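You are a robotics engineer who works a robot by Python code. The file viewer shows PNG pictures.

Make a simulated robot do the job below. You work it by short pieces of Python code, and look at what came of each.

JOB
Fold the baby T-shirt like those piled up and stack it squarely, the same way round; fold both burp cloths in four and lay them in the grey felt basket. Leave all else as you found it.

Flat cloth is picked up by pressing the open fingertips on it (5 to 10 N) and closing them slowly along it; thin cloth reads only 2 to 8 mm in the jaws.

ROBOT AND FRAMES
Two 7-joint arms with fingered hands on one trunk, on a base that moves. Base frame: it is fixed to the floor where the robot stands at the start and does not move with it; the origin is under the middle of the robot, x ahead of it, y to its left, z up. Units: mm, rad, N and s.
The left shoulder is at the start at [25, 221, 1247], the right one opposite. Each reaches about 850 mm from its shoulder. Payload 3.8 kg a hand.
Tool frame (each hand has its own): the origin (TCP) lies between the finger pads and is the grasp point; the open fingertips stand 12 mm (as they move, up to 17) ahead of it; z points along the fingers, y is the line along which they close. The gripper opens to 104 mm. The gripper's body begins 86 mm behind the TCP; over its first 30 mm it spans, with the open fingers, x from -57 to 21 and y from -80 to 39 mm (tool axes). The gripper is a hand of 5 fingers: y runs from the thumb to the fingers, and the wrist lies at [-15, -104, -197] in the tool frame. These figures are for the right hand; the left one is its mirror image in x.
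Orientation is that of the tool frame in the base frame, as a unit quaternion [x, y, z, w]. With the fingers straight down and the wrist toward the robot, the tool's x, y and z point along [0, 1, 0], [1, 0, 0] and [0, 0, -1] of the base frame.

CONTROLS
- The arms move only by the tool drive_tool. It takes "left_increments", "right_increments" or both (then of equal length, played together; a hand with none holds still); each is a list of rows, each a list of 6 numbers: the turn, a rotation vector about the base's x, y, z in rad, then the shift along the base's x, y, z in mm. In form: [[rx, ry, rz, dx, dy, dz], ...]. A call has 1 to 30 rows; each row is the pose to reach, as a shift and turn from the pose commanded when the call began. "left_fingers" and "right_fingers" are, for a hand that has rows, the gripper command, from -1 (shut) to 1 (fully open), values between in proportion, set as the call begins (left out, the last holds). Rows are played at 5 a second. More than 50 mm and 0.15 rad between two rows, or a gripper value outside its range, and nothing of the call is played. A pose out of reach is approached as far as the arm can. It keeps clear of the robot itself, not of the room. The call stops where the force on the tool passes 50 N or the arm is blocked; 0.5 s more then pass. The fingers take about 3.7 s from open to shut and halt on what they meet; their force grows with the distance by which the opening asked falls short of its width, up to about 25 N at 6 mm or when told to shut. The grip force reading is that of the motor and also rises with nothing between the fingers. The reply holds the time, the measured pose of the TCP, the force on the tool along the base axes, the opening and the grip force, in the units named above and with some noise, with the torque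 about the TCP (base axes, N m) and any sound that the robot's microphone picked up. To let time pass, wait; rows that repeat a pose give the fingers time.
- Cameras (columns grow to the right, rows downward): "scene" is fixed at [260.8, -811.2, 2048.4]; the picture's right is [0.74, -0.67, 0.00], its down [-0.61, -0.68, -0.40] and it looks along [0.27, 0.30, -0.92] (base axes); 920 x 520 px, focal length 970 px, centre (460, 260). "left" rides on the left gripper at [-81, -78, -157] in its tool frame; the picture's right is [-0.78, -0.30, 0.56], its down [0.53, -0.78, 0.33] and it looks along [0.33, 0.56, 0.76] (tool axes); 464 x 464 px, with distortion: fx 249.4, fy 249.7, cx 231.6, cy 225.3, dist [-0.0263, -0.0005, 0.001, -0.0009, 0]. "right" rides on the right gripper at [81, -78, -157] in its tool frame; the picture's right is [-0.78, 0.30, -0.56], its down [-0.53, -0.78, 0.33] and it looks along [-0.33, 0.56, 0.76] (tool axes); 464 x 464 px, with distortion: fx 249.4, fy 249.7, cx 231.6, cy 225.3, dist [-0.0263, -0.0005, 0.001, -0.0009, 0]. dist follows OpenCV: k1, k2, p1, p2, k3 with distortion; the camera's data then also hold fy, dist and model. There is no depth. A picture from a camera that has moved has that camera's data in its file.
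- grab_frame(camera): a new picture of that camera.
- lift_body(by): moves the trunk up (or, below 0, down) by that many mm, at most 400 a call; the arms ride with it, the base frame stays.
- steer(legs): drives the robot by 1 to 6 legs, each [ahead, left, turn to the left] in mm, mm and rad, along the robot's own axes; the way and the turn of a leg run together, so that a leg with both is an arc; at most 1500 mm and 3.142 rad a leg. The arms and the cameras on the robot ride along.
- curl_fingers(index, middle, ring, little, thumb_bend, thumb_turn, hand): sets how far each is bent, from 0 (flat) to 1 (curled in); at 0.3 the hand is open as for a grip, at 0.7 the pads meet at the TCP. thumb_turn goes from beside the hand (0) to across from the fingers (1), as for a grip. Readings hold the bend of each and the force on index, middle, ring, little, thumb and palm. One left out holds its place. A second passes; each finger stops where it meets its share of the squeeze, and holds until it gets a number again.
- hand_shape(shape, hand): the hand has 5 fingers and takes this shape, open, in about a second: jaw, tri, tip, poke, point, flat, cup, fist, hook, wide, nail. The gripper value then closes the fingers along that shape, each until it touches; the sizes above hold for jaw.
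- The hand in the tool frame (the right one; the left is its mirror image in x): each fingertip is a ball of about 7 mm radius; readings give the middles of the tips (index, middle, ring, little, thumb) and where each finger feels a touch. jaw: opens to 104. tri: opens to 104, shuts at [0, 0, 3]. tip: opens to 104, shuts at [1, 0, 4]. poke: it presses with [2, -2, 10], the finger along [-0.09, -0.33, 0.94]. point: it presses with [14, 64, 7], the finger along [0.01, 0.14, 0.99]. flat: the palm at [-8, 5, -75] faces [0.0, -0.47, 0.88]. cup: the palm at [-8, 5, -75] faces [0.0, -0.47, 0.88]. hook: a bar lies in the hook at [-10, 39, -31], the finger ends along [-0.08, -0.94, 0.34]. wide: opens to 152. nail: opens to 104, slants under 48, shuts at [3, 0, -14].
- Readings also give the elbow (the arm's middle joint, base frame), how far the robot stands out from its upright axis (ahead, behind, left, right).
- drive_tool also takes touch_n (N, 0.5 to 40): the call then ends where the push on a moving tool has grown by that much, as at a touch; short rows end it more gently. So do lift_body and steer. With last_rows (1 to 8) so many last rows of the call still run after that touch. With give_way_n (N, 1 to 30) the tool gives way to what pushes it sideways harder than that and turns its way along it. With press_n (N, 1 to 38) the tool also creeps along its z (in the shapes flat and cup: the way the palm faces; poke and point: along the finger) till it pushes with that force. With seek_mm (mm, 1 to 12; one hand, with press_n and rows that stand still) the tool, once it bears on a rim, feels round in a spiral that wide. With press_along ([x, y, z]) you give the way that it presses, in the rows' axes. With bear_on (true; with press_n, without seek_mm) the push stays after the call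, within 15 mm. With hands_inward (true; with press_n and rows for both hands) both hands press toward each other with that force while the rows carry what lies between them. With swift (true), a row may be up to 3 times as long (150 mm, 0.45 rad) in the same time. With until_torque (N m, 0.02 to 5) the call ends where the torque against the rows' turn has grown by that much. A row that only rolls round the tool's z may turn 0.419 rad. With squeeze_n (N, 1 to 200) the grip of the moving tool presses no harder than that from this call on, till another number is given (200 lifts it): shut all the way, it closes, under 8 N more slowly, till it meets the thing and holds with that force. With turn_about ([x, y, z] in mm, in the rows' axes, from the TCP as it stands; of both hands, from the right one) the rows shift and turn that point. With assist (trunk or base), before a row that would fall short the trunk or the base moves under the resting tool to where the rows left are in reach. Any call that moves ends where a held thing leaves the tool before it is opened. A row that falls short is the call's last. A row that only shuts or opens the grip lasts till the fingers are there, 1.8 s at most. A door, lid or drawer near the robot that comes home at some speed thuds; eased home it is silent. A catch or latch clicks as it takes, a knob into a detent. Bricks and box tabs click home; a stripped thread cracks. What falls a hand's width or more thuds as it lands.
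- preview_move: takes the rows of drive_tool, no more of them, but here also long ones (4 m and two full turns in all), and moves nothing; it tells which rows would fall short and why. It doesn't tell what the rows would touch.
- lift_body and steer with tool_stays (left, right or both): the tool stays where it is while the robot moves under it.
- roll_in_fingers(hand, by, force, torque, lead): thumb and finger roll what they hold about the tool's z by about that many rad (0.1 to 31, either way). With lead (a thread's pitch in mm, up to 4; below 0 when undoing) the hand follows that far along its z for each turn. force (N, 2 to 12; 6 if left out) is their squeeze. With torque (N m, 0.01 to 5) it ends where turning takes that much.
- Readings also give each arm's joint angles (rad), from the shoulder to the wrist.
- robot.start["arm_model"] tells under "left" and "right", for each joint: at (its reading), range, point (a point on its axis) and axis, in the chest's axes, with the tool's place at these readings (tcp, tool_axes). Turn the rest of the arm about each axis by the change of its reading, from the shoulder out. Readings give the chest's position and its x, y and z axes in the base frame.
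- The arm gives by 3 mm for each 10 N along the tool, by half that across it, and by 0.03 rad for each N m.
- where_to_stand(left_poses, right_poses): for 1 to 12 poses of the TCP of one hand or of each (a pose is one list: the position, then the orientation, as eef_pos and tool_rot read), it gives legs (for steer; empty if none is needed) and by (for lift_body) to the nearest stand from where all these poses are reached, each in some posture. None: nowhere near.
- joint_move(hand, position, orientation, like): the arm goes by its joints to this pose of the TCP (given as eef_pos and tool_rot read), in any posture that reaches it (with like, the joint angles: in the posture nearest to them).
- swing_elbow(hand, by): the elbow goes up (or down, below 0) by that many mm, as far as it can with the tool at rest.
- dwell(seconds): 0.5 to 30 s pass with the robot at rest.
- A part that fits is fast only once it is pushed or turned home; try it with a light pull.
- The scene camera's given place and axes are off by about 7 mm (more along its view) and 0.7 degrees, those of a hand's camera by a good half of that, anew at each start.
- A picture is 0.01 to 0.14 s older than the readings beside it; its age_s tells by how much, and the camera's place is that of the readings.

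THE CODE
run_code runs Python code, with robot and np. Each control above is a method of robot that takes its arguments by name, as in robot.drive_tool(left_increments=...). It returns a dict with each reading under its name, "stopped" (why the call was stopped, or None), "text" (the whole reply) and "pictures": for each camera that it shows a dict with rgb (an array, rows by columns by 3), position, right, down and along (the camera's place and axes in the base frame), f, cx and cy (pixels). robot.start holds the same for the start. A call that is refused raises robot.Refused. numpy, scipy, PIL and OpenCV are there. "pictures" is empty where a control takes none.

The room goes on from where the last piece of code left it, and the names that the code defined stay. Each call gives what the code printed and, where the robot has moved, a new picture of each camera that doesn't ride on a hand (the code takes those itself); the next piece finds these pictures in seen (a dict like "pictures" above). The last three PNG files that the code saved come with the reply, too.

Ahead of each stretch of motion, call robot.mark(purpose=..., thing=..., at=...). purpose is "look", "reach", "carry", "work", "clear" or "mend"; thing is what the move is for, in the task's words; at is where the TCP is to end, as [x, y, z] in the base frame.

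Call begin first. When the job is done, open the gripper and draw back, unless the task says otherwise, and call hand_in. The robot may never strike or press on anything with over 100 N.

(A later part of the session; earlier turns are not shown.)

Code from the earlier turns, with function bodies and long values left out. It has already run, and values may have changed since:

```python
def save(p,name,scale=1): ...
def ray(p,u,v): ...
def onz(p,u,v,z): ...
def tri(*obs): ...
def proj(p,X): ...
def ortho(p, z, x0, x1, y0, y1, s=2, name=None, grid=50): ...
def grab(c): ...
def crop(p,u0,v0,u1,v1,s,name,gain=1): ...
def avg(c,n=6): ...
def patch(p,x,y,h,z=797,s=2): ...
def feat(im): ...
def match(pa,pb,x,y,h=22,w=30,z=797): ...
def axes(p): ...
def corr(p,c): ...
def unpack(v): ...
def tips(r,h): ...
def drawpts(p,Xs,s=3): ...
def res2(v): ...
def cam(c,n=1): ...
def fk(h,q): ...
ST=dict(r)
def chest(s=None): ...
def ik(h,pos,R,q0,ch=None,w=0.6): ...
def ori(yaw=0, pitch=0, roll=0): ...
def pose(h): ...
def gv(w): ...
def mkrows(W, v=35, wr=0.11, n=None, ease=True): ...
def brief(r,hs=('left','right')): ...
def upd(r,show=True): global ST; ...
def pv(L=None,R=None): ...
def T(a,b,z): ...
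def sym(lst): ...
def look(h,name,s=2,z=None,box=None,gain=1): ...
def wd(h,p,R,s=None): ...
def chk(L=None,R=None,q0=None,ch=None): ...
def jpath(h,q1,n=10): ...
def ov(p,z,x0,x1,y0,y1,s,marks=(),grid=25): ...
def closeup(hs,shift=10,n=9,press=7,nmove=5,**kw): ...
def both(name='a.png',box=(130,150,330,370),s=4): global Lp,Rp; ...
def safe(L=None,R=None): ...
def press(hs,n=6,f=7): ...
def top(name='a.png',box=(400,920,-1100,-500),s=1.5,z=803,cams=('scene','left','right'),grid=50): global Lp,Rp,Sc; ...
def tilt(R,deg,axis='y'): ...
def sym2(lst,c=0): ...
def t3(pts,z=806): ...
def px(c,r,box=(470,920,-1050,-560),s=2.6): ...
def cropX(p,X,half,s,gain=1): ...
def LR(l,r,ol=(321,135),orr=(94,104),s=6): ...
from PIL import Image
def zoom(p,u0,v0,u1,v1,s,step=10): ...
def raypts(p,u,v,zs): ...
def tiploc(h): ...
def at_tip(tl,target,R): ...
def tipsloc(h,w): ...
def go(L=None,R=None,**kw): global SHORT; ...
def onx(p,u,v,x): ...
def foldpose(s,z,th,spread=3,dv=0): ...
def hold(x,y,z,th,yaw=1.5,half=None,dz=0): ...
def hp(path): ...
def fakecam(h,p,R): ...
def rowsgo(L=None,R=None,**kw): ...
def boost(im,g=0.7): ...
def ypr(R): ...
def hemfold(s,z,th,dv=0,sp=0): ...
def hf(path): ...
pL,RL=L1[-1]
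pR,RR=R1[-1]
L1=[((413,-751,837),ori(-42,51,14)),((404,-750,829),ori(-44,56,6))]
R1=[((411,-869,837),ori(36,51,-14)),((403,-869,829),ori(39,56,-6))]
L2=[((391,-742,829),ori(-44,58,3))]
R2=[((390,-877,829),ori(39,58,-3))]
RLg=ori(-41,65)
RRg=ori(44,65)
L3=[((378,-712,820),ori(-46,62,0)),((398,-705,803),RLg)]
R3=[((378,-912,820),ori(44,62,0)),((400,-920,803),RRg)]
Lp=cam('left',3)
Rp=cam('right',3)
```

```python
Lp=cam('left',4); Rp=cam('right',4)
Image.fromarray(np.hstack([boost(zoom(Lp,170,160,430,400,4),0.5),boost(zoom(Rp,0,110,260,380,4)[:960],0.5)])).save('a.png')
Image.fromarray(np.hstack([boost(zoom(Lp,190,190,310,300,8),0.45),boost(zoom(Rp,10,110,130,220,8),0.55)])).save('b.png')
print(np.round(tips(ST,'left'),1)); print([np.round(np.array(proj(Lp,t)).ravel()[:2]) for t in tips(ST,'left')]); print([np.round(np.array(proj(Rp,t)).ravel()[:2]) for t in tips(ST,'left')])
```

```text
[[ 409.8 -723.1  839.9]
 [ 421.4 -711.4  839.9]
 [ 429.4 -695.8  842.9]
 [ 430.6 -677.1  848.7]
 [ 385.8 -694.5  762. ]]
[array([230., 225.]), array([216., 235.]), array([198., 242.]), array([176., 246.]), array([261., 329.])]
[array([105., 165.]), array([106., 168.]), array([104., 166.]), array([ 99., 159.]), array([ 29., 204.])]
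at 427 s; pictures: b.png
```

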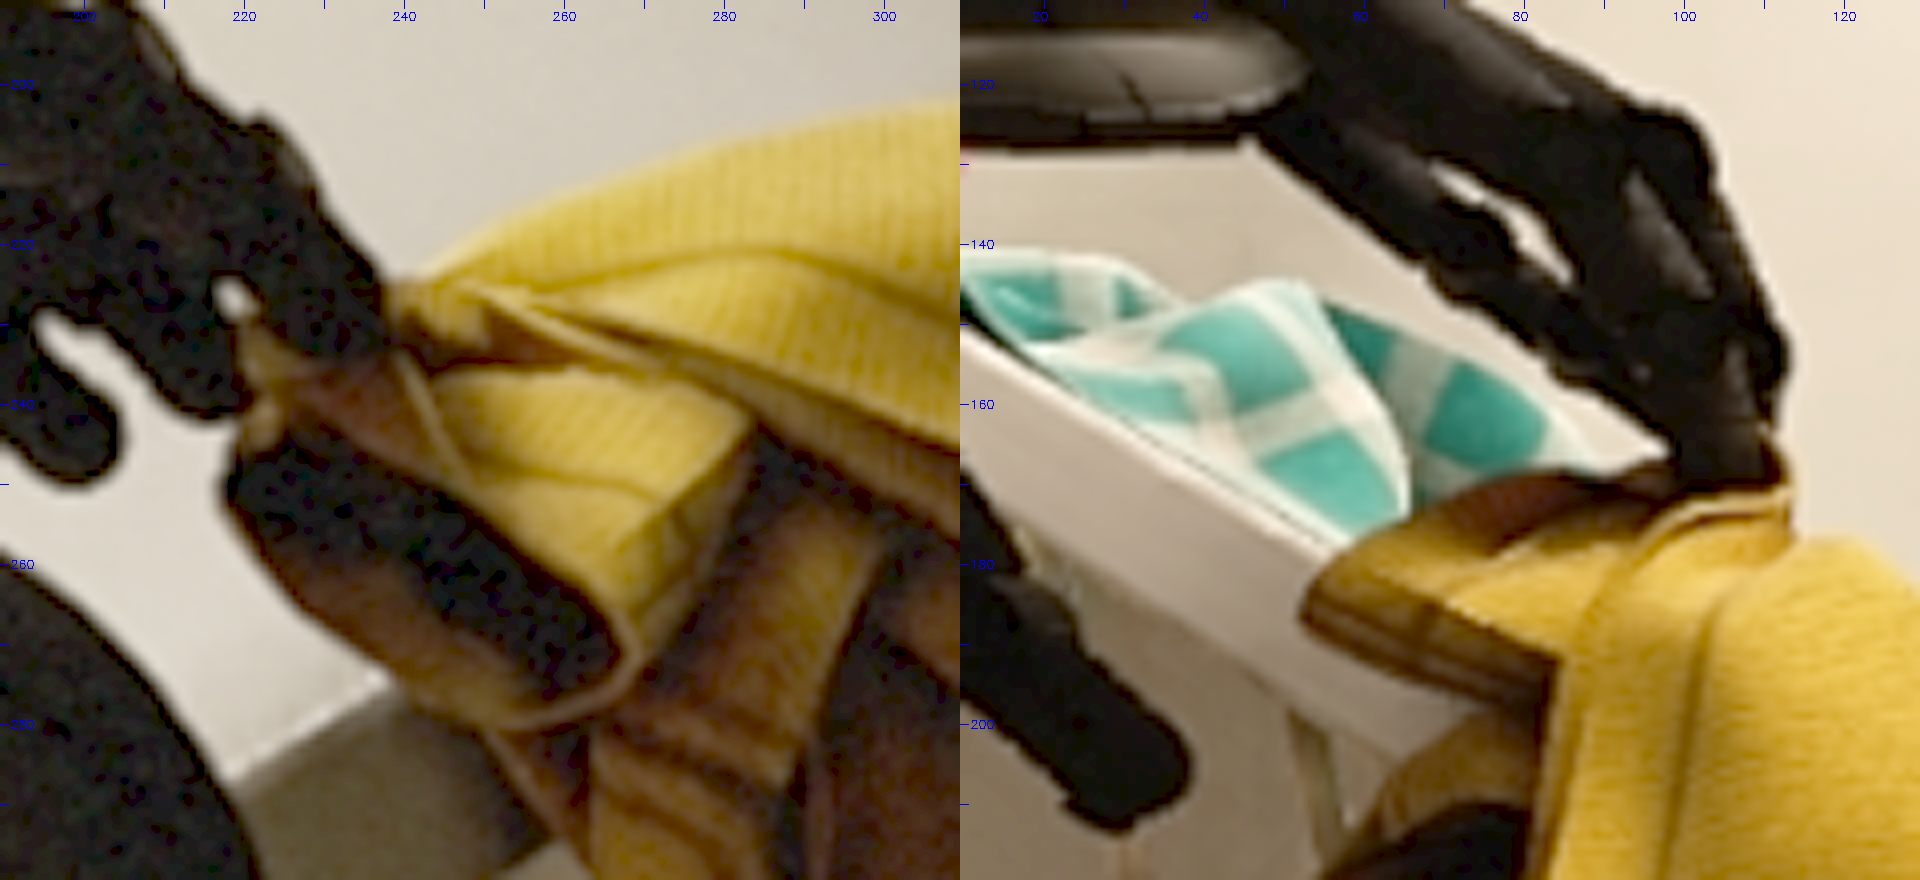

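```python
Image.fromarray(np.hstack([boost(zoom(Lp,190,160,430,400,4),0.55),boost(zoom(Rp,10,150,250,390,4),0.6)])).save('c.png')
print('fold right end',np.round(onz(Rp,226,262,808)),np.round(onx(Rp,226,262,470)),Rp['position'],Lp['position'])
print('R fold end tri',tri((Rp,223,255),(Lp,348,188)))
print('hem R corner',tri((Rp,63,295),(Lp,400,288)))
```

```text
fold right end [ 357. -931.  808.] [ 470. -887.  814.] [ 219.5185 -983.9205  800.9531] [ 214.4445 -648.4911  801.6082]
R fold end tri (array([ 443.1, -891. ,  818.9]), [2.0, 2.0])
hem R corner (array([ 382.8, -811.7,  723.2]), [1.5, 1.5])
at 427 s; pictures: c.png
```

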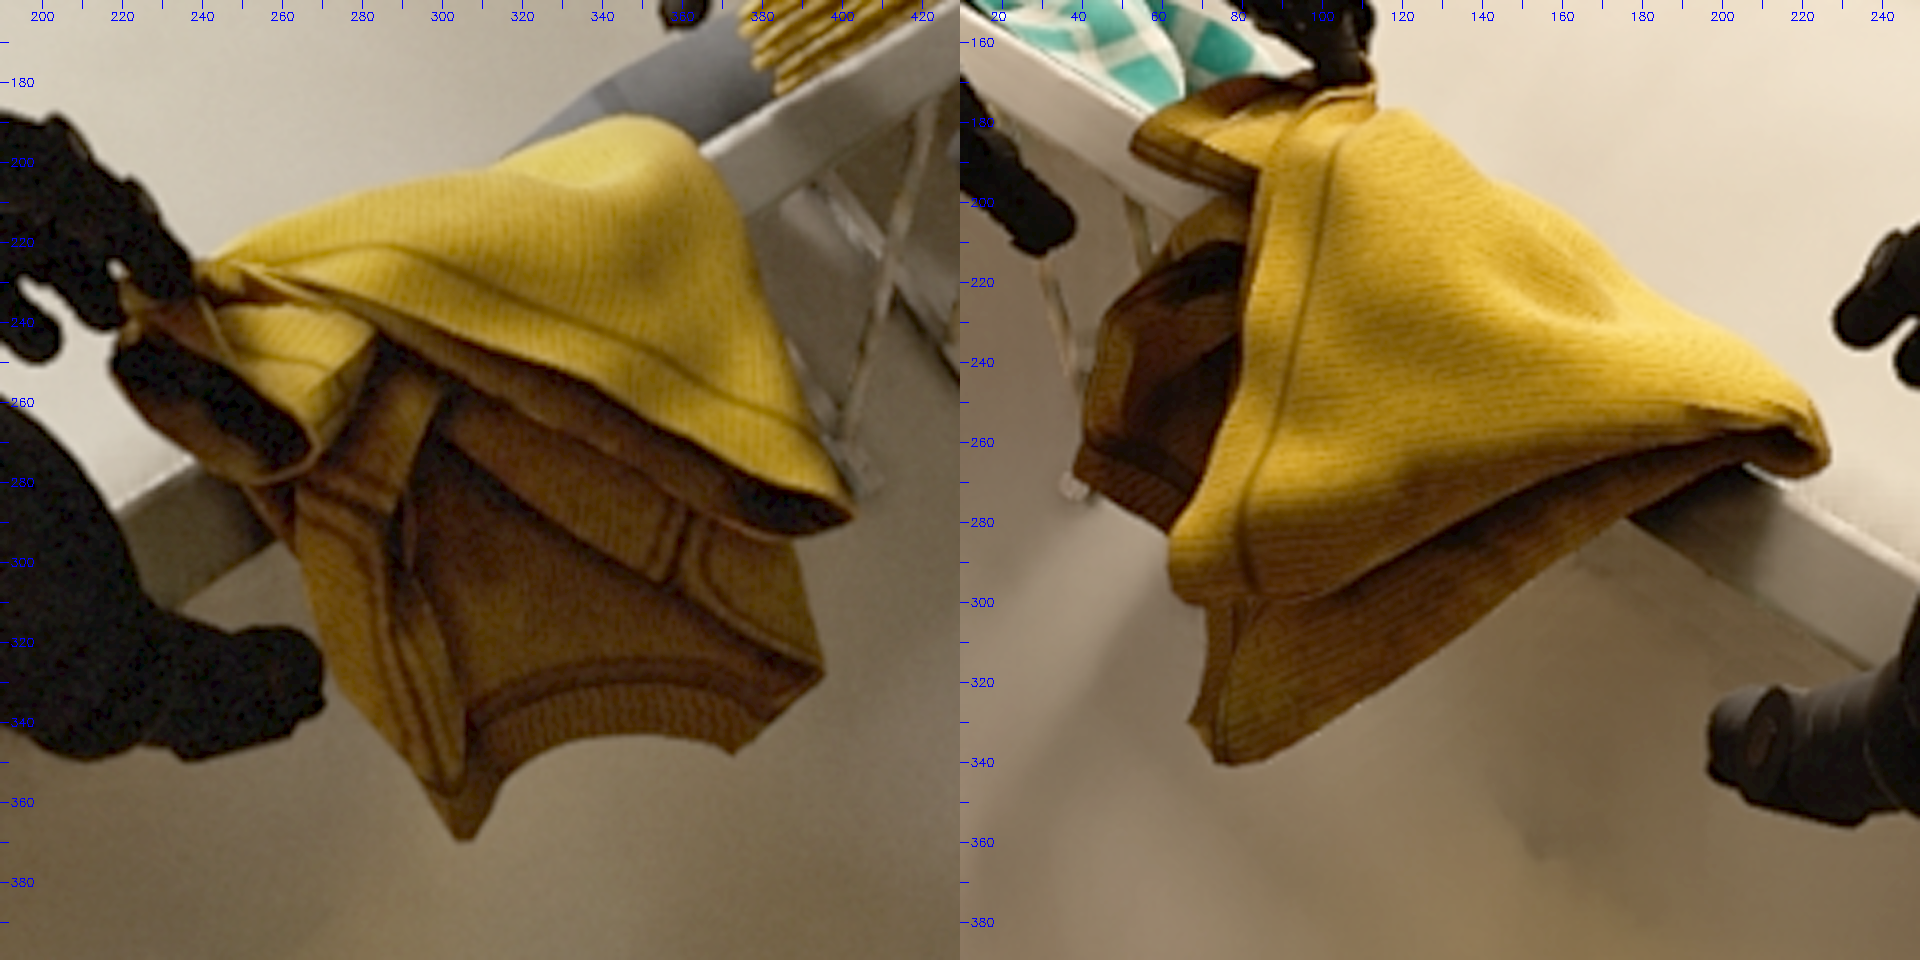

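```python
Rw=[((398,-928,845),ori(48,58)),((420,-915,880),ori(58,38)),((455,-860,885),ori(68,15)),((464,-822,865),ori(70,3)),((464,-822,838),ori(70,3))]
print(pv(R=Rw)); chk(R=Rw)
```

```text
every row is in reach
right fingertips at the last pose, as now bent (base frame): [[472.0, -780.0, 835.0], [488.0, -786.0, 835.0], [503.0, -792.0, 839.0], [518.0, -796.0, 851.0], [449.0, -862.0, 832.0]]
None
r [ 398 -928  845] d 361 [ 0.48  1.29 -1.59  2.1  -2.11 -0.87  2.74] 0.0 [  171. -1320.  1093.]
r [ 420 -915  880] d 299 [ 0.9   1.44 -1.66  2.34 -1.98 -0.25  2.85] 0.1 [  177. -1333.  1145.]
r [ 455 -860  885] d 320 [ 0.34  0.86 -0.66  2.26 -2.05  0.9   2.83] 0.0 [  202. -1256.  1001.]
r [ 464 -822  865] d 356 [ 0.36  0.43 -0.62  2.12 -2.34  1.37  2.79] 0.0 [  223. -1153.   936.]
r [ 464 -822  838] d 368 [ 0.27  0.38 -0.59  2.08 -2.39  1.35  2.7 ] 0.0 [  203. -1139.   924.]
at 427 s; pictures: scene
```

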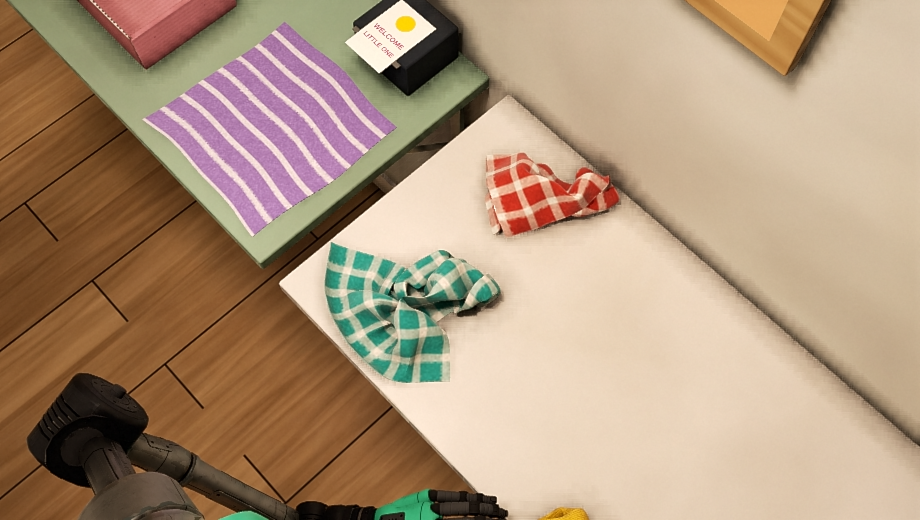

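```python
robot.mark(purpose='mend',thing='baby T-shirt',at=[458,-822,820])
Rw=[((398,-928,845),ori(48,58)),((420,-915,880),ori(58,38)),((452,-860,885),ori(68,15)),((458,-822,865),ori(70,3))]
go(R=Rw,v=28,wr=0.1,rw=20)
top('a.png',box=(350,600,-950,-680),s=2.2,z=815,grid=25)
Image.fromarray(np.hstack([boost(zoom(Lp,190,160,430,400,4),0.55),boost(zoom(Rp,10,150,300,390,4),0.6)])).save('c.png')
```

```text
t 430.0 stopped: None
  left [397.9, -704.6, 803.3] ypr [-41.  65.  -0.] F [1.3, 1.0, -1.8] w 70.7 g 0.1 ff [0.1, 0.0, 0.0, 0.0, 0.0, 0.0] q [0.06, 1.11, -1.2, 1.86, -2.28, -1.03, 2.82] el [133.9, -354.8, 1039.1]
  right [457.7, -822.1, 864.6] ypr [70.  3. -0.] F [-0.1, -0.6, -0.1] w 20.3 g 0.0 ff [0.0, 0.0, 0.0, 0.0, 0.0, 0.0] q [0.62, 0.68, -0.92, 2.14, -2.21, 1.13, 3.01] el [266.2, -1211.9, 992.0]
   right joints allow a turn about the tool's z of: [0.349, -6.283]
at 430 s; pictures: scene, a.png
```

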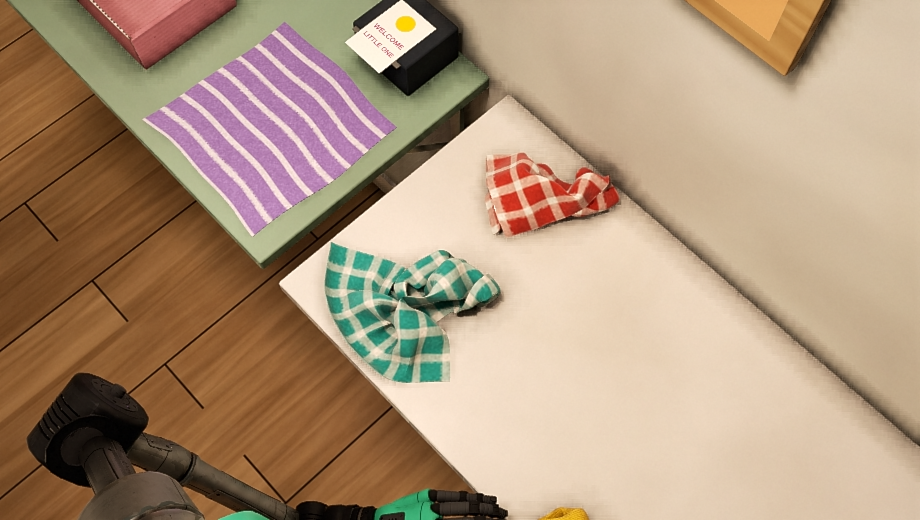

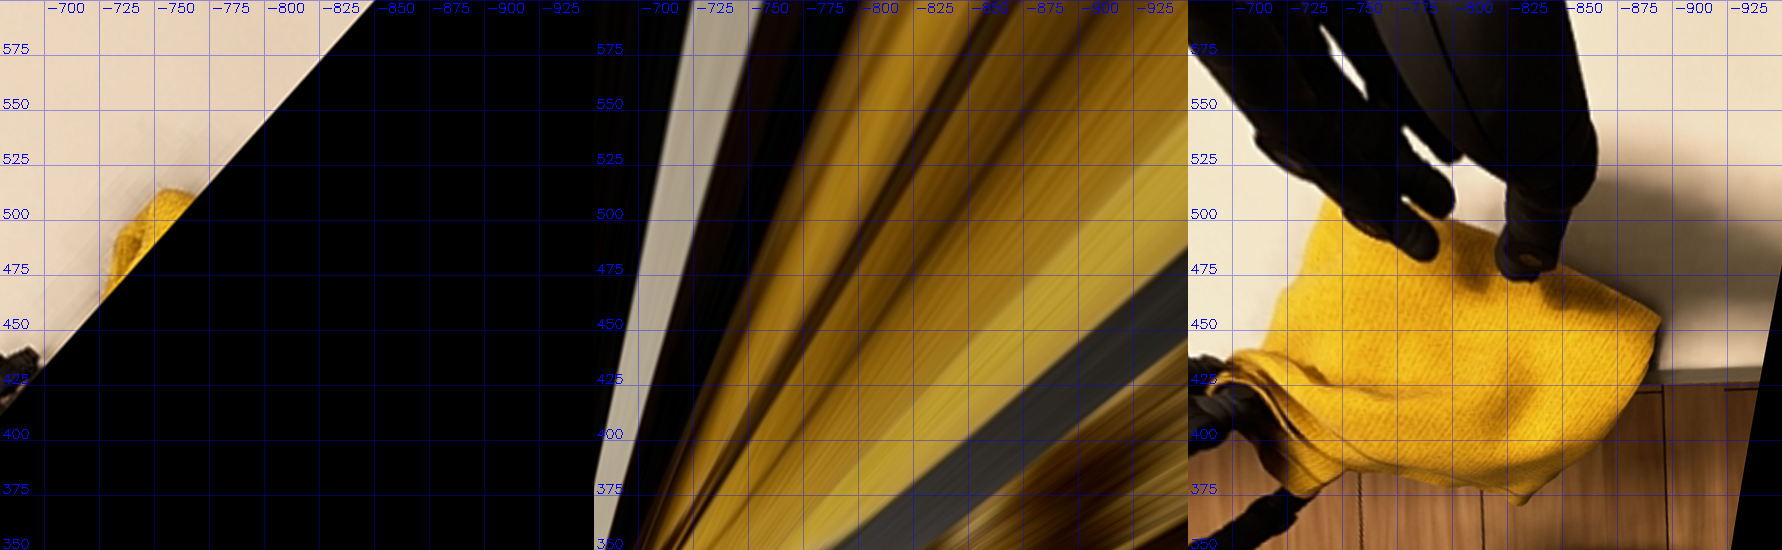

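```python
Rw=[((458,-832,845),ori(70,3)),((458,-834,824),ori(70,3))]
assert safe(R=Rw)
go(R=Rw,v=14,show=False)
pR,RR=pose('right')
go(R=[(pR,RR)],n=6,ease=False,press_n=7,press_along=[0,0,-1],bear_on=True)
print(np.round(tips(ST,'right'),1))
pL,RL=pose('left')
Lw=[(pL+[2,-6,14],RL),(pL+[0,-12,32],RL)]
assert safe(L=Lw)
go(L=Lw,v=10,lw=90)
Lp=cam('left',2); Rp=cam('right',2)
Image.fromarray(np.hstack([boost(zoom(Lp,170,160,430,420,3),0.55),boost(zoom(Rp,10,100,300,360,3),0.6)])).save('d.png')
```

```text
t 433.0 stopped: None
  left [397.6, -704.7, 803.6] ypr [-41.  65.  -0.] F [1.6, 0.9, -1.6] w 70.7 g 0.1 ff [0.0, 0.0, 0.0, 0.1, 0.1, 0.0] q [0.06, 1.11, -1.21, 1.86, -2.28, -1.04, 2.82] el [133.9, -354.8, 1039.1]
  right [457.9, -833.8, 820.4] ypr [70.  3. -0.] F [0.0, -1.1, 7.0] w 20.5 g 0.1 ff [0.0, 0.0, 0.0, 0.0, 0.1, 0.0] q [0.49, 0.68, -0.89, 2.08, -2.24, 1.06, 2.89] el [241.0, -1211.9, 976.9]
   right joints allow a turn about the tool's z of: [0.349, -6.283]
[[ 458.6 -814.9  817.1]
 [ 474.  -820.5  818.4]
 [ 488.8 -827.3  821.5]
 [ 505.3 -830.6  833.1]
 [ 452.  -851.   816.9]]
t 434.5 stopped: None
  left [397.5, -717.2, 835.2] ypr [-41.  65.  -0.] F [1.5, 1.0, -1.8] w 90.5 g 0.1 ff [0.0, 0.1, 0.0, 0.0, 0.0, 0.1] q [0.04, 1.17, -1.18, 1.99, -2.23, -0.98, 2.74] el [132.9, -347.1, 1053.1]
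  right [458.0, -833.8, 820.4] ypr [70.  3. -0.] F [0.5, -1.1, 6.3] w 20.8 g 0.0 ff [0.0, 0.1, 0.0, 0.0, 0.0, 0.0] q [0.49, 0.68, -0.89, 2.08, -2.24, 1.06, 2.89] el [241.0, -1211.9, 976.9]
   left joints allow a turn about the tool's z of: [1.047, -2.269]
at 435 s; pictures: scene, d.png
```

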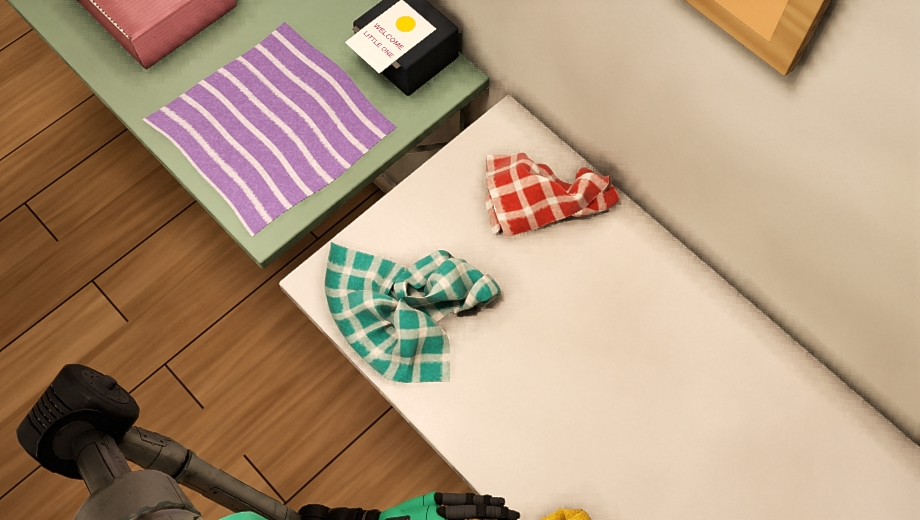

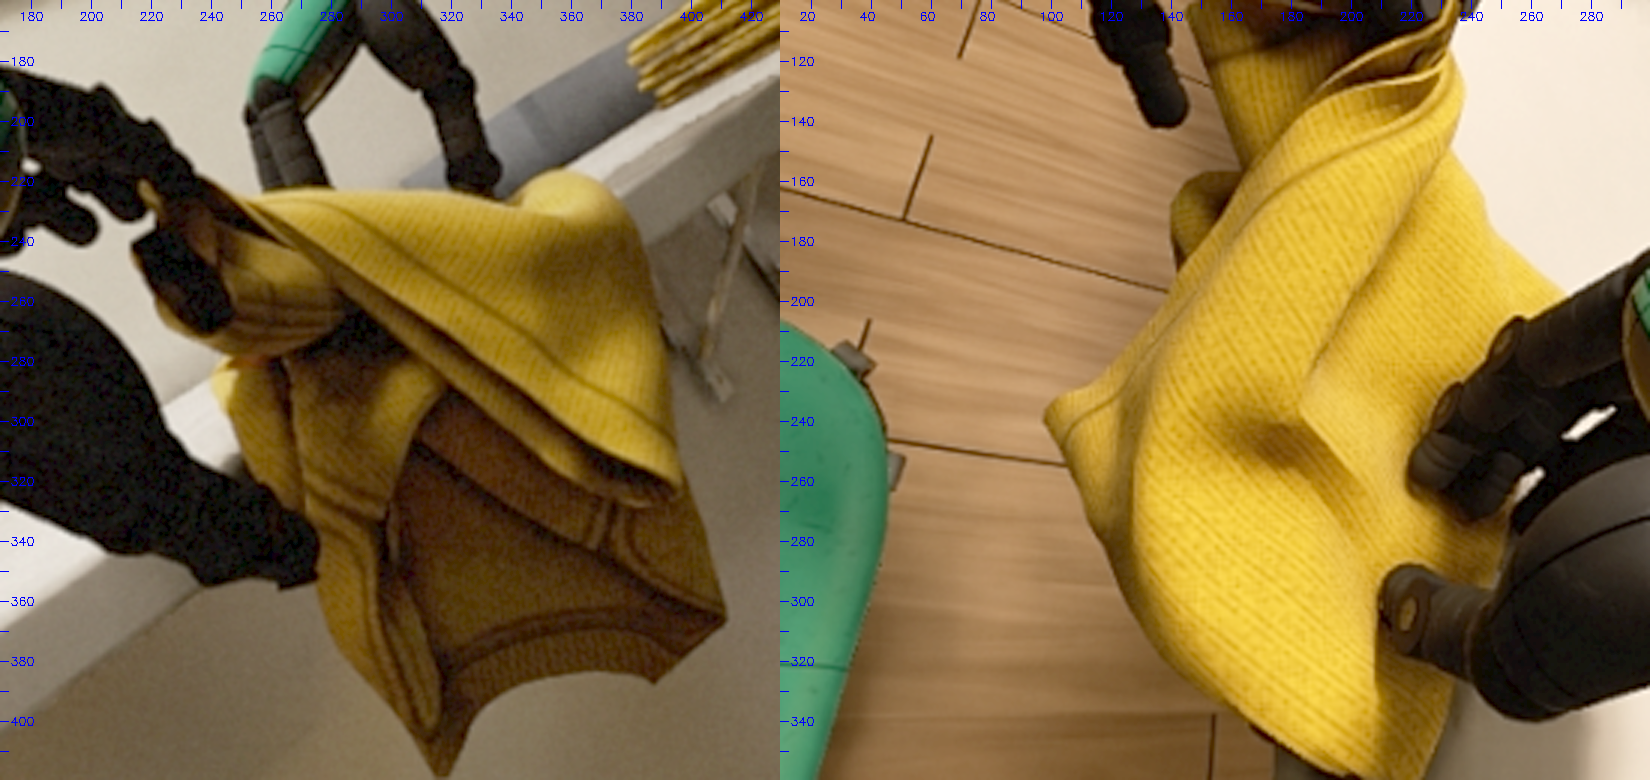

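```python
print(ST['left_bend'])
r=robot.curl_fingers(hand='left',index=0.08,middle=0.55,ring=0.55); upd(r)
Lp=cam('left',2); Rp=cam('right',2)
Image.fromarray(np.hstack([boost(zoom(Lp,140,140,430,420,3),0.55),boost(zoom(Rp,10,40,300,320,3),0.6)])).save('d.png')
```

```text
[0.36, 0.35, 0.36, 0.36, 0.35, 0.98]
t 435.9 stopped: None
  left [397.5, -717.2, 835.2] ypr [-41.  65.  -0.] F [1.5, 0.9, -1.7] w 126.1 g 0.1 ff [0.0, 0.0, 0.0, 0.0, 0.0, 0.0] q [0.04, 1.17, -1.18, 1.99, -2.23, -0.98, 2.74] el [134.2, -347.0, 1053.0]
  right [458.1, -833.8, 820.7] ypr [70.  3. -0.] F [0.5, -1.2, 7.3] w 19.0 g 0.1 ff [0.0, 0.0, 0.0, 0.1, 0.0, 0.0] q [0.49, 0.68, -0.89, 2.08, -2.24, 1.06, 2.89] el [241.0, -1211.9, 976.9]
at 437 s; pictures: scene, d.png
```

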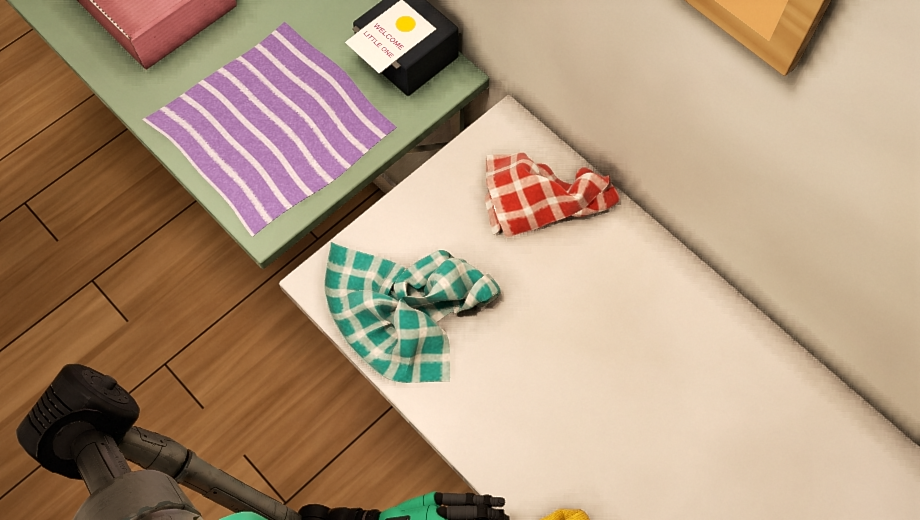

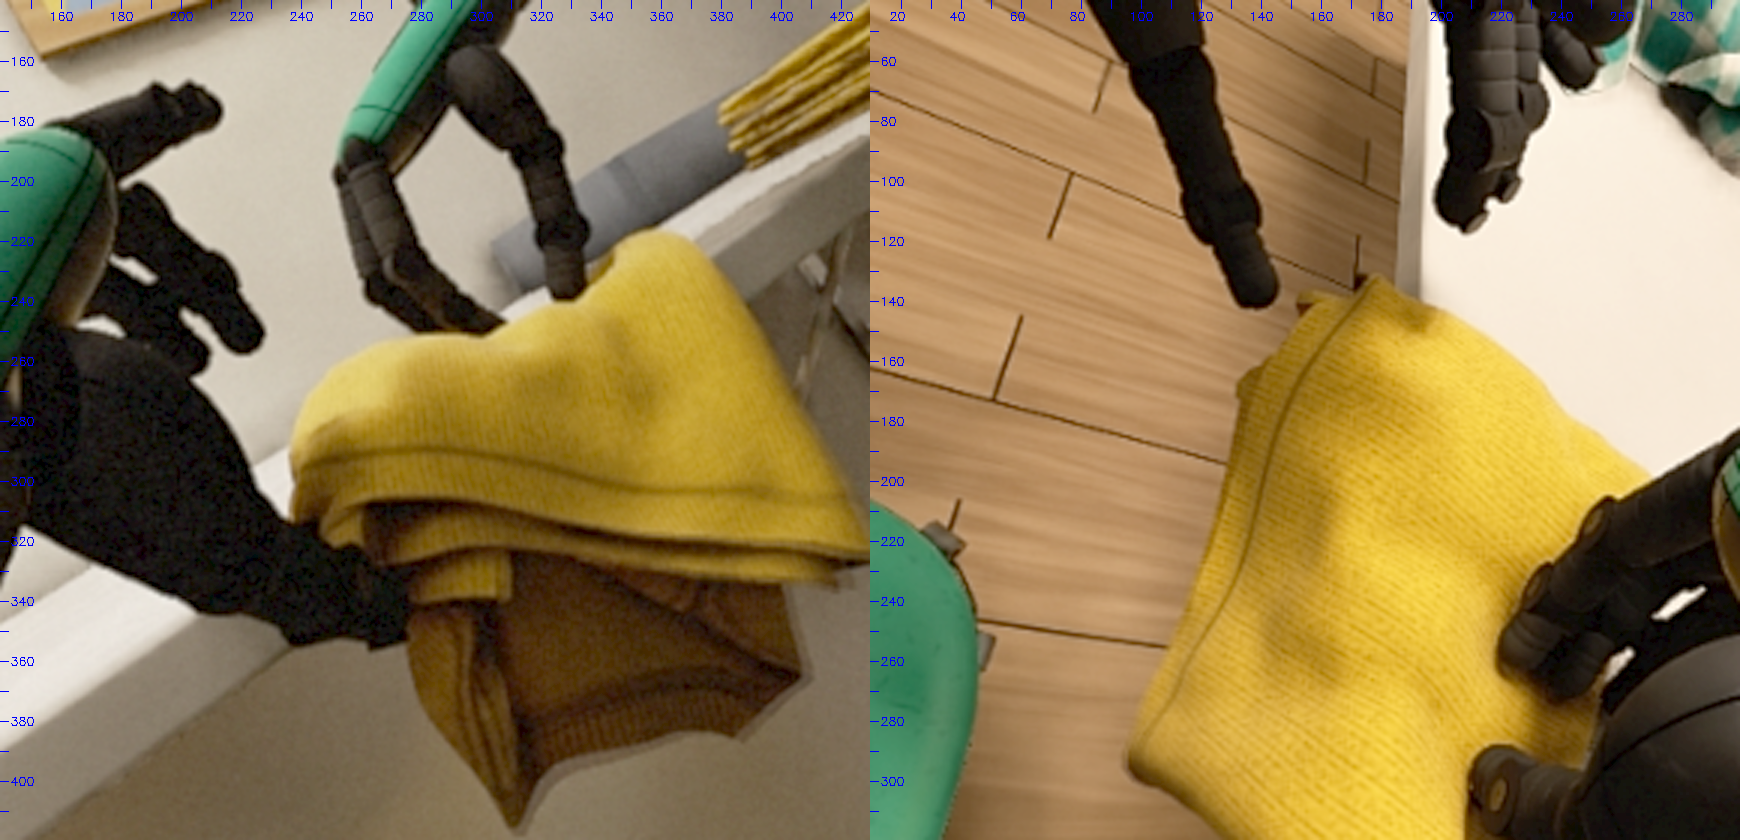

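```python
pR,RR=pose('right')
Rw=[(pR+[22,0,0],ori(79,3)),(pR+[58,2,0],ori(90,3))]
assert safe(R=Rw)
robot.mark(purpose='mend',thing='baby T-shirt',at=[516,-832,820])
go(R=Rw,n=12,ease=True,press_n=7,press_along=[0,0,-1],bear_on=True)
top('a.png',box=(350,600,-950,-680),s=2.2,z=815,grid=25,cams=('scene','right'))
Image.fromarray(np.hstack([boost(zoom(Lp,170,160,430,420,3),0.55),boost(zoom(Rp,10,100,300,360,3),0.8)])).save('d.png')
```

```text
t 439.9 stopped: None
  left [397.3, -717.1, 835.3] ypr [-41.  65.  -0.] F [1.5, 1.1, -1.6] w 127.7 g 0.1 ff [0.0, 0.0, 0.1, 0.0, 0.0, 0.0] q [0.04, 1.17, -1.18, 1.99, -2.23, -0.98, 2.74] el [134.2, -347.0, 1053.0]
  right [514.9, -831.1, 820.4] ypr [90.  3. -0.] F [-2.3, -0.5, 7.1] w 19.8 g 0.1 ff [0.1, 0.0, 0.0, 0.0, 0.1, 0.1] q [0.71, 0.54, -0.9, 1.72, -1.87, 1.18, 2.36] el [296.0, -1176.9, 989.9]
   right joints allow a turn about the tool's z of: [0.873, -5.934]
at 441 s; pictures: scene, a.png, d.png
```

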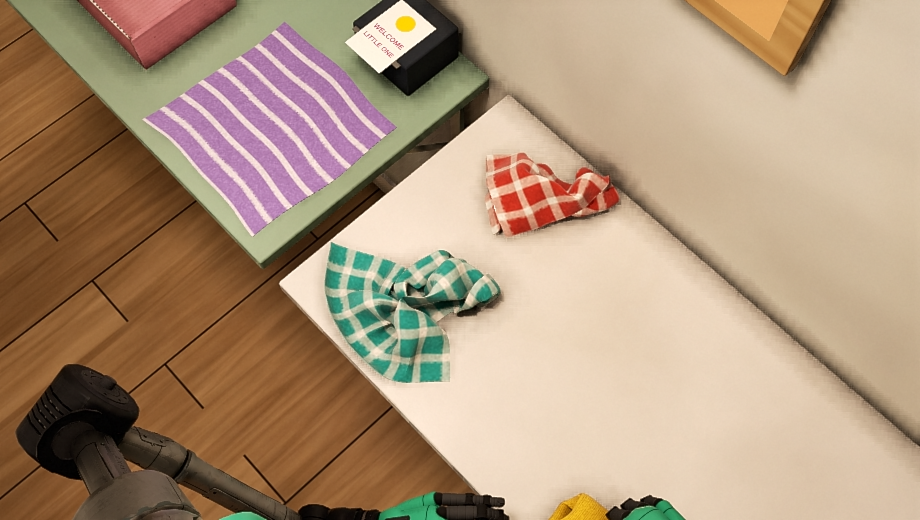

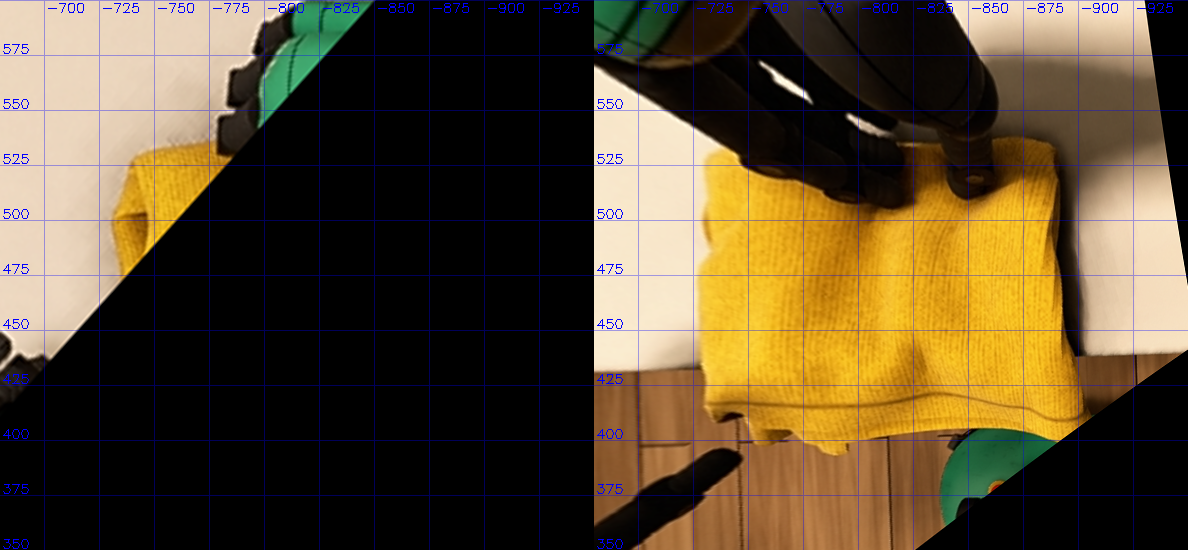

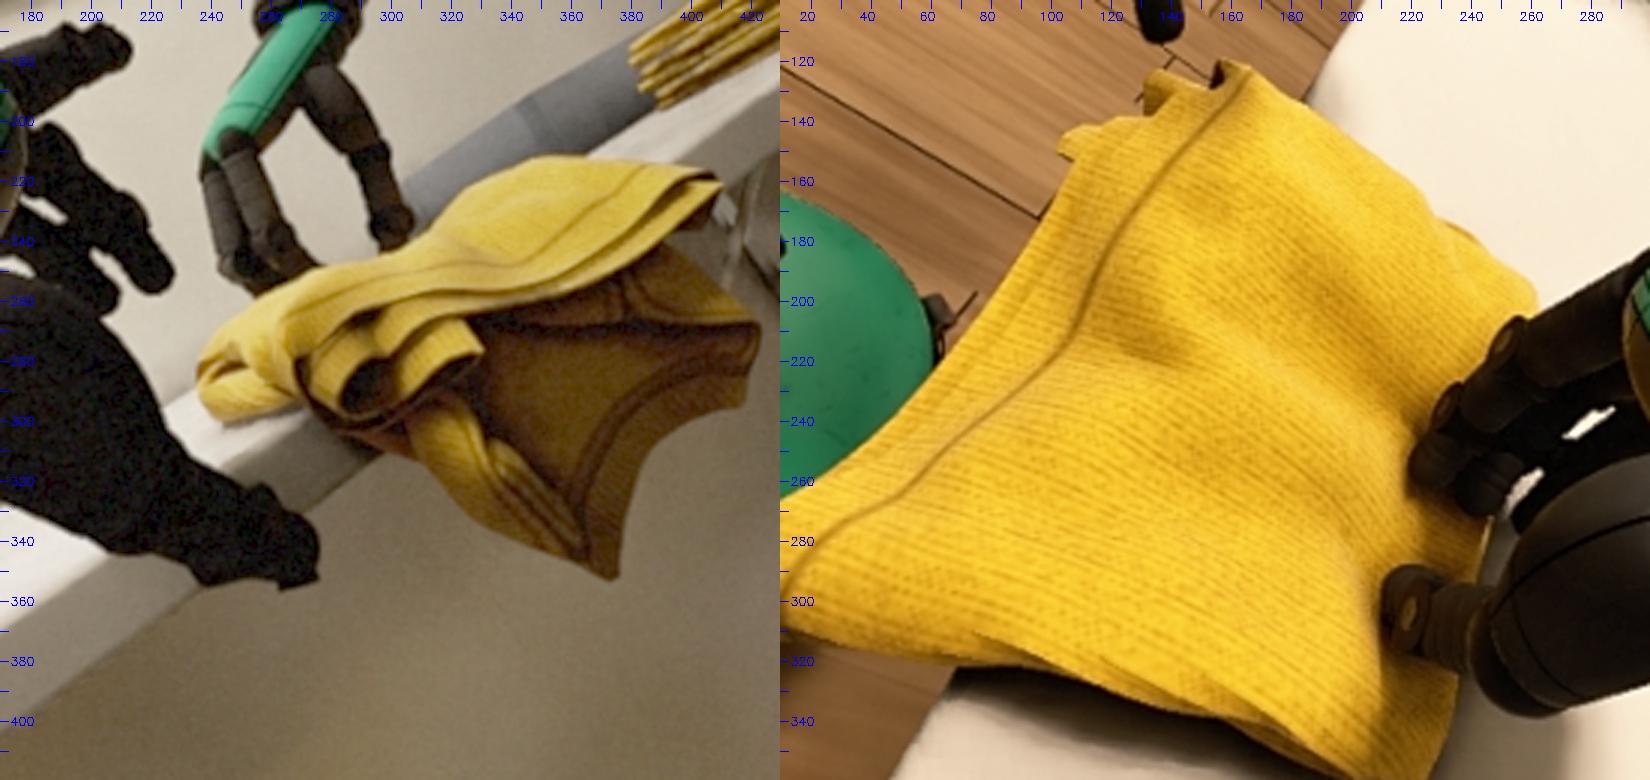

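```python
Lp=cam('left',3)
for n,uv,x in [('L tip',(375,352),410),('L base',(363,342),408),('L sh out',(325,328),405),('L sh out2',(307,312),412),('edge',(285,305),431),('hem L',(270,283),412),('hem flap',(330,277),398),('R base',(422,268),410),('R tip',(418,293),410),('hem R',(410,221),405)]:
    print(n,np.round(onx(Lp,*uv,x)))
RLg=ori(-41,65)
Lw=[((398,-712,815),RLg),((415,-718,803),RLg),((431,-745,801),RLg),((431,-778,801),RLg)]
print(pv(L=Lw))
```

```text
L tip [ 410. -789.  719.]
L base [ 408. -783.  733.]
L sh out [ 405. -758.  761.]
L sh out2 [ 412. -755.  777.]
edge [ 431. -750.  788.]
hem L [ 412. -740.  813.]
hem flap [ 398. -784.  792.]
R base [ 410. -889.  744.]
R tip [ 410. -866.  730.]
hem R [ 405. -908.  788.]
every row is in reach
left fingertips at the last pose, as now bent (base frame): [[443.0, -801.0, 887.0], [450.0, -779.0, 824.0], [459.0, -764.0, 826.0], [466.0, -750.0, 855.0], [417.0, -764.0, 752.0]]
None
at 441 s; pictures: scene
```

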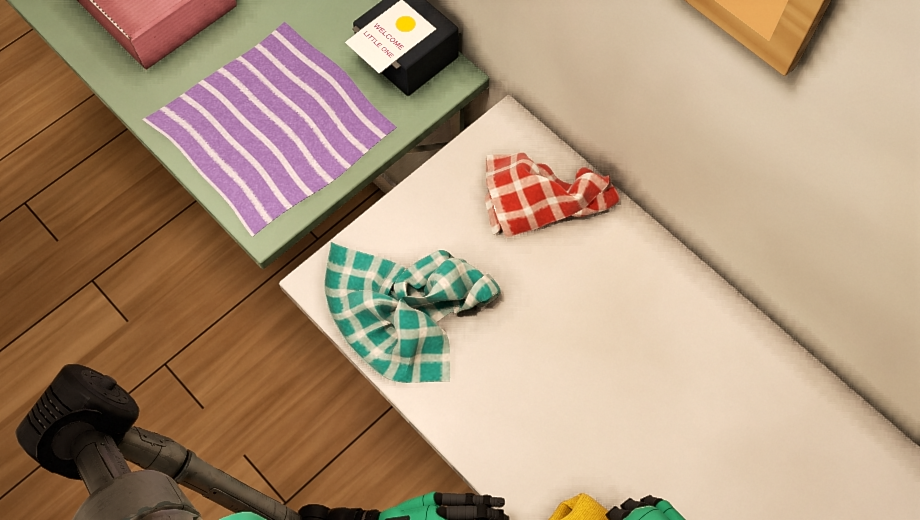

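```python
robot.mark(purpose='reach',thing='baby T-shirt',at=[417,-772,810])
Lw=[((400,-715,818),RLg),((416,-724,805),RLg),((433,-749,803),RLg),((433,-786,804),RLg)]
assert safe(L=Lw)
go(L=Lw,v=16,lw=72,show=False); assert not SHORT
Lp=cam('left',2); a=boost(zoom(Lp,170,160,430,420,3),0.55)
Lw=[((420,-783,820),RLg),((411,-776,818),RLg),((414,-773,813),RLg),((417,-772,810),RLg)]
assert safe(L=Lw)
go(L=Lw,n=12,ease=False,hold=3,lw=0)
Lp=cam('left',2); Rp=cam('right',2)
Image.fromarray(np.hstack([a,boost(zoom(Lp,170,160,430,420,3),0.55)])).save('d.png')
Image.fromarray(boost(zoom(Rp,0,60,300,360,3),0.8)).save('e.png')
```

```text
t 447.0 stopped: None
  left [417.1, -773.3, 812.7] ypr [-42.  65.   1.] F [0.8, -0.4, 5.6] w 0.0 g 24.7 ff [0.1, 0.1, 0.1, 0.1, 0.1, 0.0] q [0.1, 0.95, -1.2, 1.88, -2.23, -0.89, 2.68] el [141.9, -383.0, 1000.9]
  right [514.9, -831.4, 820.4] ypr [90.  3. -0.] F [-1.2, -0.1, 7.0] w 20.0 g 0.2 ff [0.1, 0.1, 0.0, 0.0, 0.1, 0.0] q [0.71, 0.54, -0.9, 1.72, -1.87, 1.18, 2.36] el [296.0, -1176.9, 989.9]
   left joints allow a turn about the tool's z of: [3.665, -0.524]
at 448 s; pictures: scene, d.png, e.png
```

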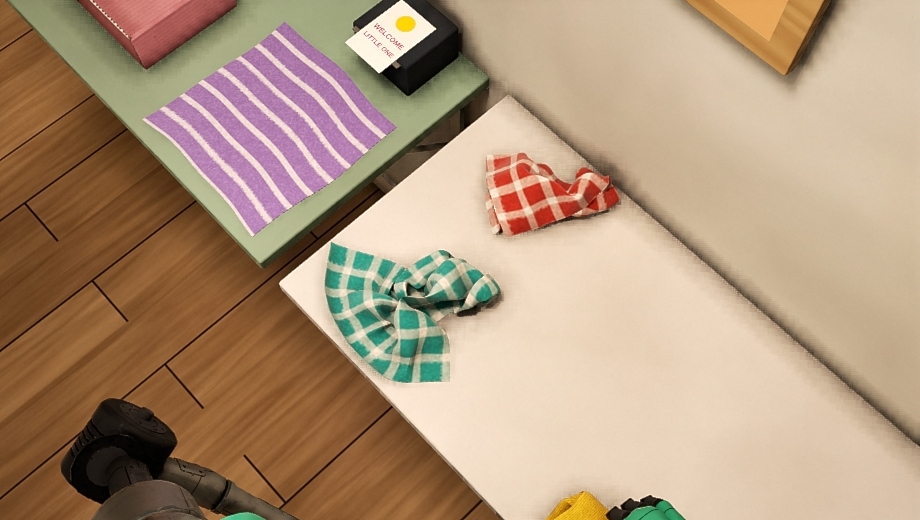

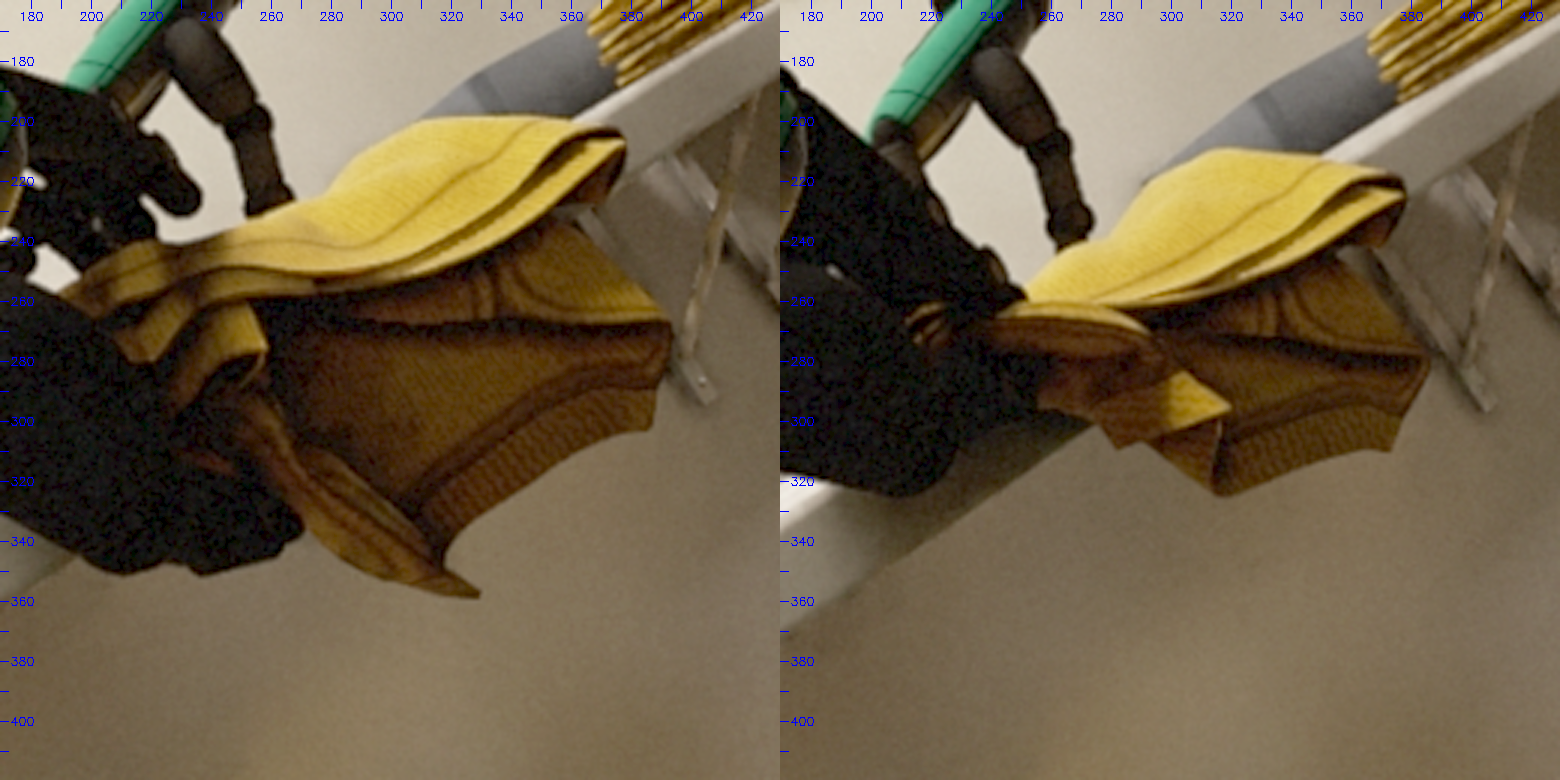

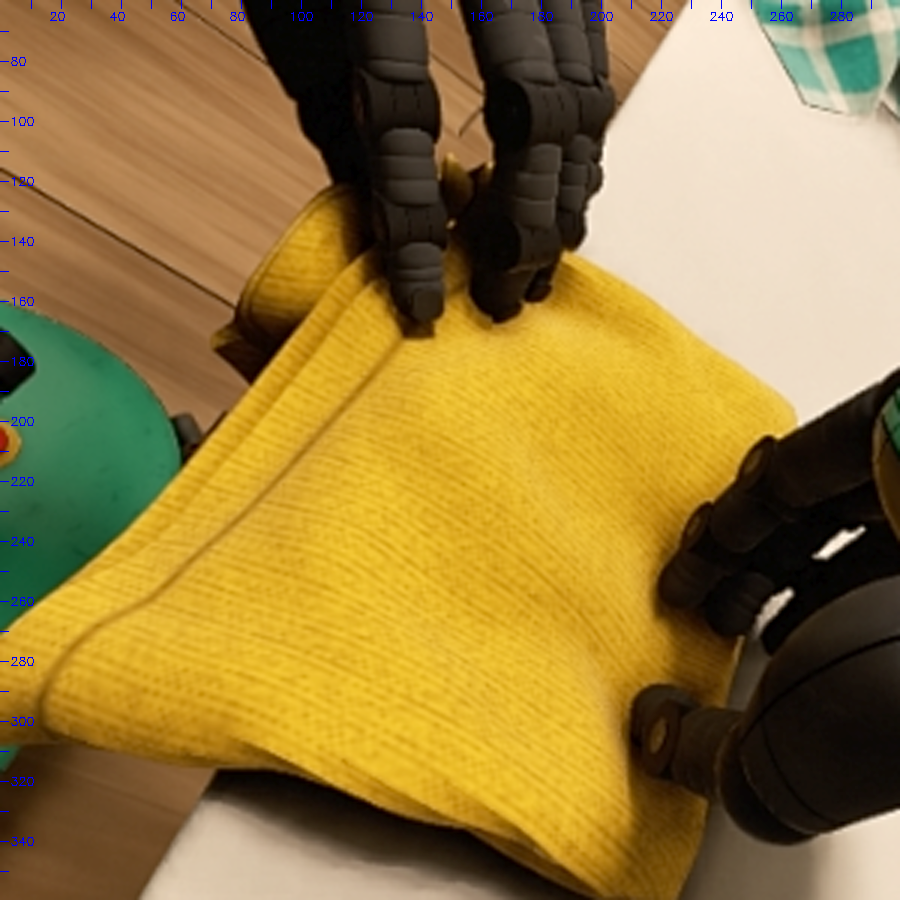

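```python
pR,RR=pose('right'); RRg=ori(42,65)
Rw=[(pR+[0,-4,35],ori(86,5)),((470,-890,882),ori(70,20)),((425,-935,865),ori(56,42)),((400,-950,825),ori(46,60)),((412,-945,804),RRg)]
Rn=[((433,-905,802),RRg),((433,-862,803),RRg),((420,-864,819),RRg),((417,-872,811),RRg)]
print(pv(R=Rw+Rn))
```

```text
every row is in reach
right fingertips at the last pose, as now bent (base frame): [[422.0, -861.0, 821.0], [433.0, -873.0, 821.0], [441.0, -888.0, 822.0], [445.0, -906.0, 829.0], [414.0, -876.0, 789.0]]
None
at 448 s; pictures: scene
```

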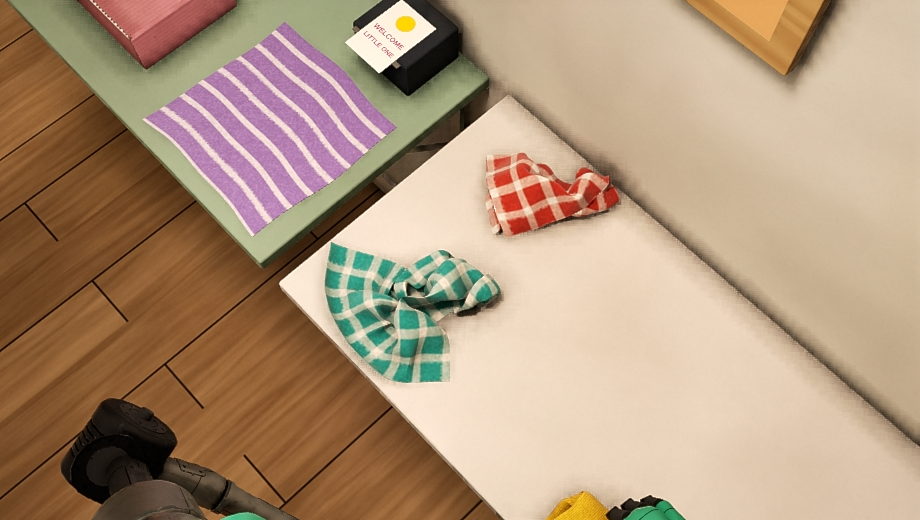

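```python
robot.mark(purpose='reach',thing='baby T-shirt',at=[417,-872,811])
go(R=Rw,v=28,wr=0.1,rw=72)
Lp=cam('left',2); Rp=cam('right',2)
Image.fromarray(np.hstack([boost(zoom(Lp,200,160,430,370,4),0.55),boost(zoom(Rp,50,160,280,370,4),0.6)])).save('d.png')
```

```text
t 451.8 stopped: None
  left [417.4, -773.1, 812.8] ypr [-42.  65.   1.] F [0.4, -0.2, 6.0] w 0.0 g 25.0 ff [0.0, 0.1, 0.1, 0.1, 0.0, 0.1] q [0.1, 0.95, -1.2, 1.88, -2.23, -0.89, 2.68] el [140.9, -383.0, 1002.0]
  right [413.2, -945.5, 800.3] ypr [42. 65.  0.] F [-0.3, -1.6, 1.2] w 72.0 g 0.1 ff [0.0, 0.1, 0.0, 0.1, 0.0, 0.0] q [-0.58, 0.18, 0.04, 1.81, -0.74, 0.96, 0.84] el [-26.9, -1102.0, 951.1]
   right joints allow a turn about the tool's z of: [1.745, -3.142]
at 452 s; pictures: scene, d.png
```

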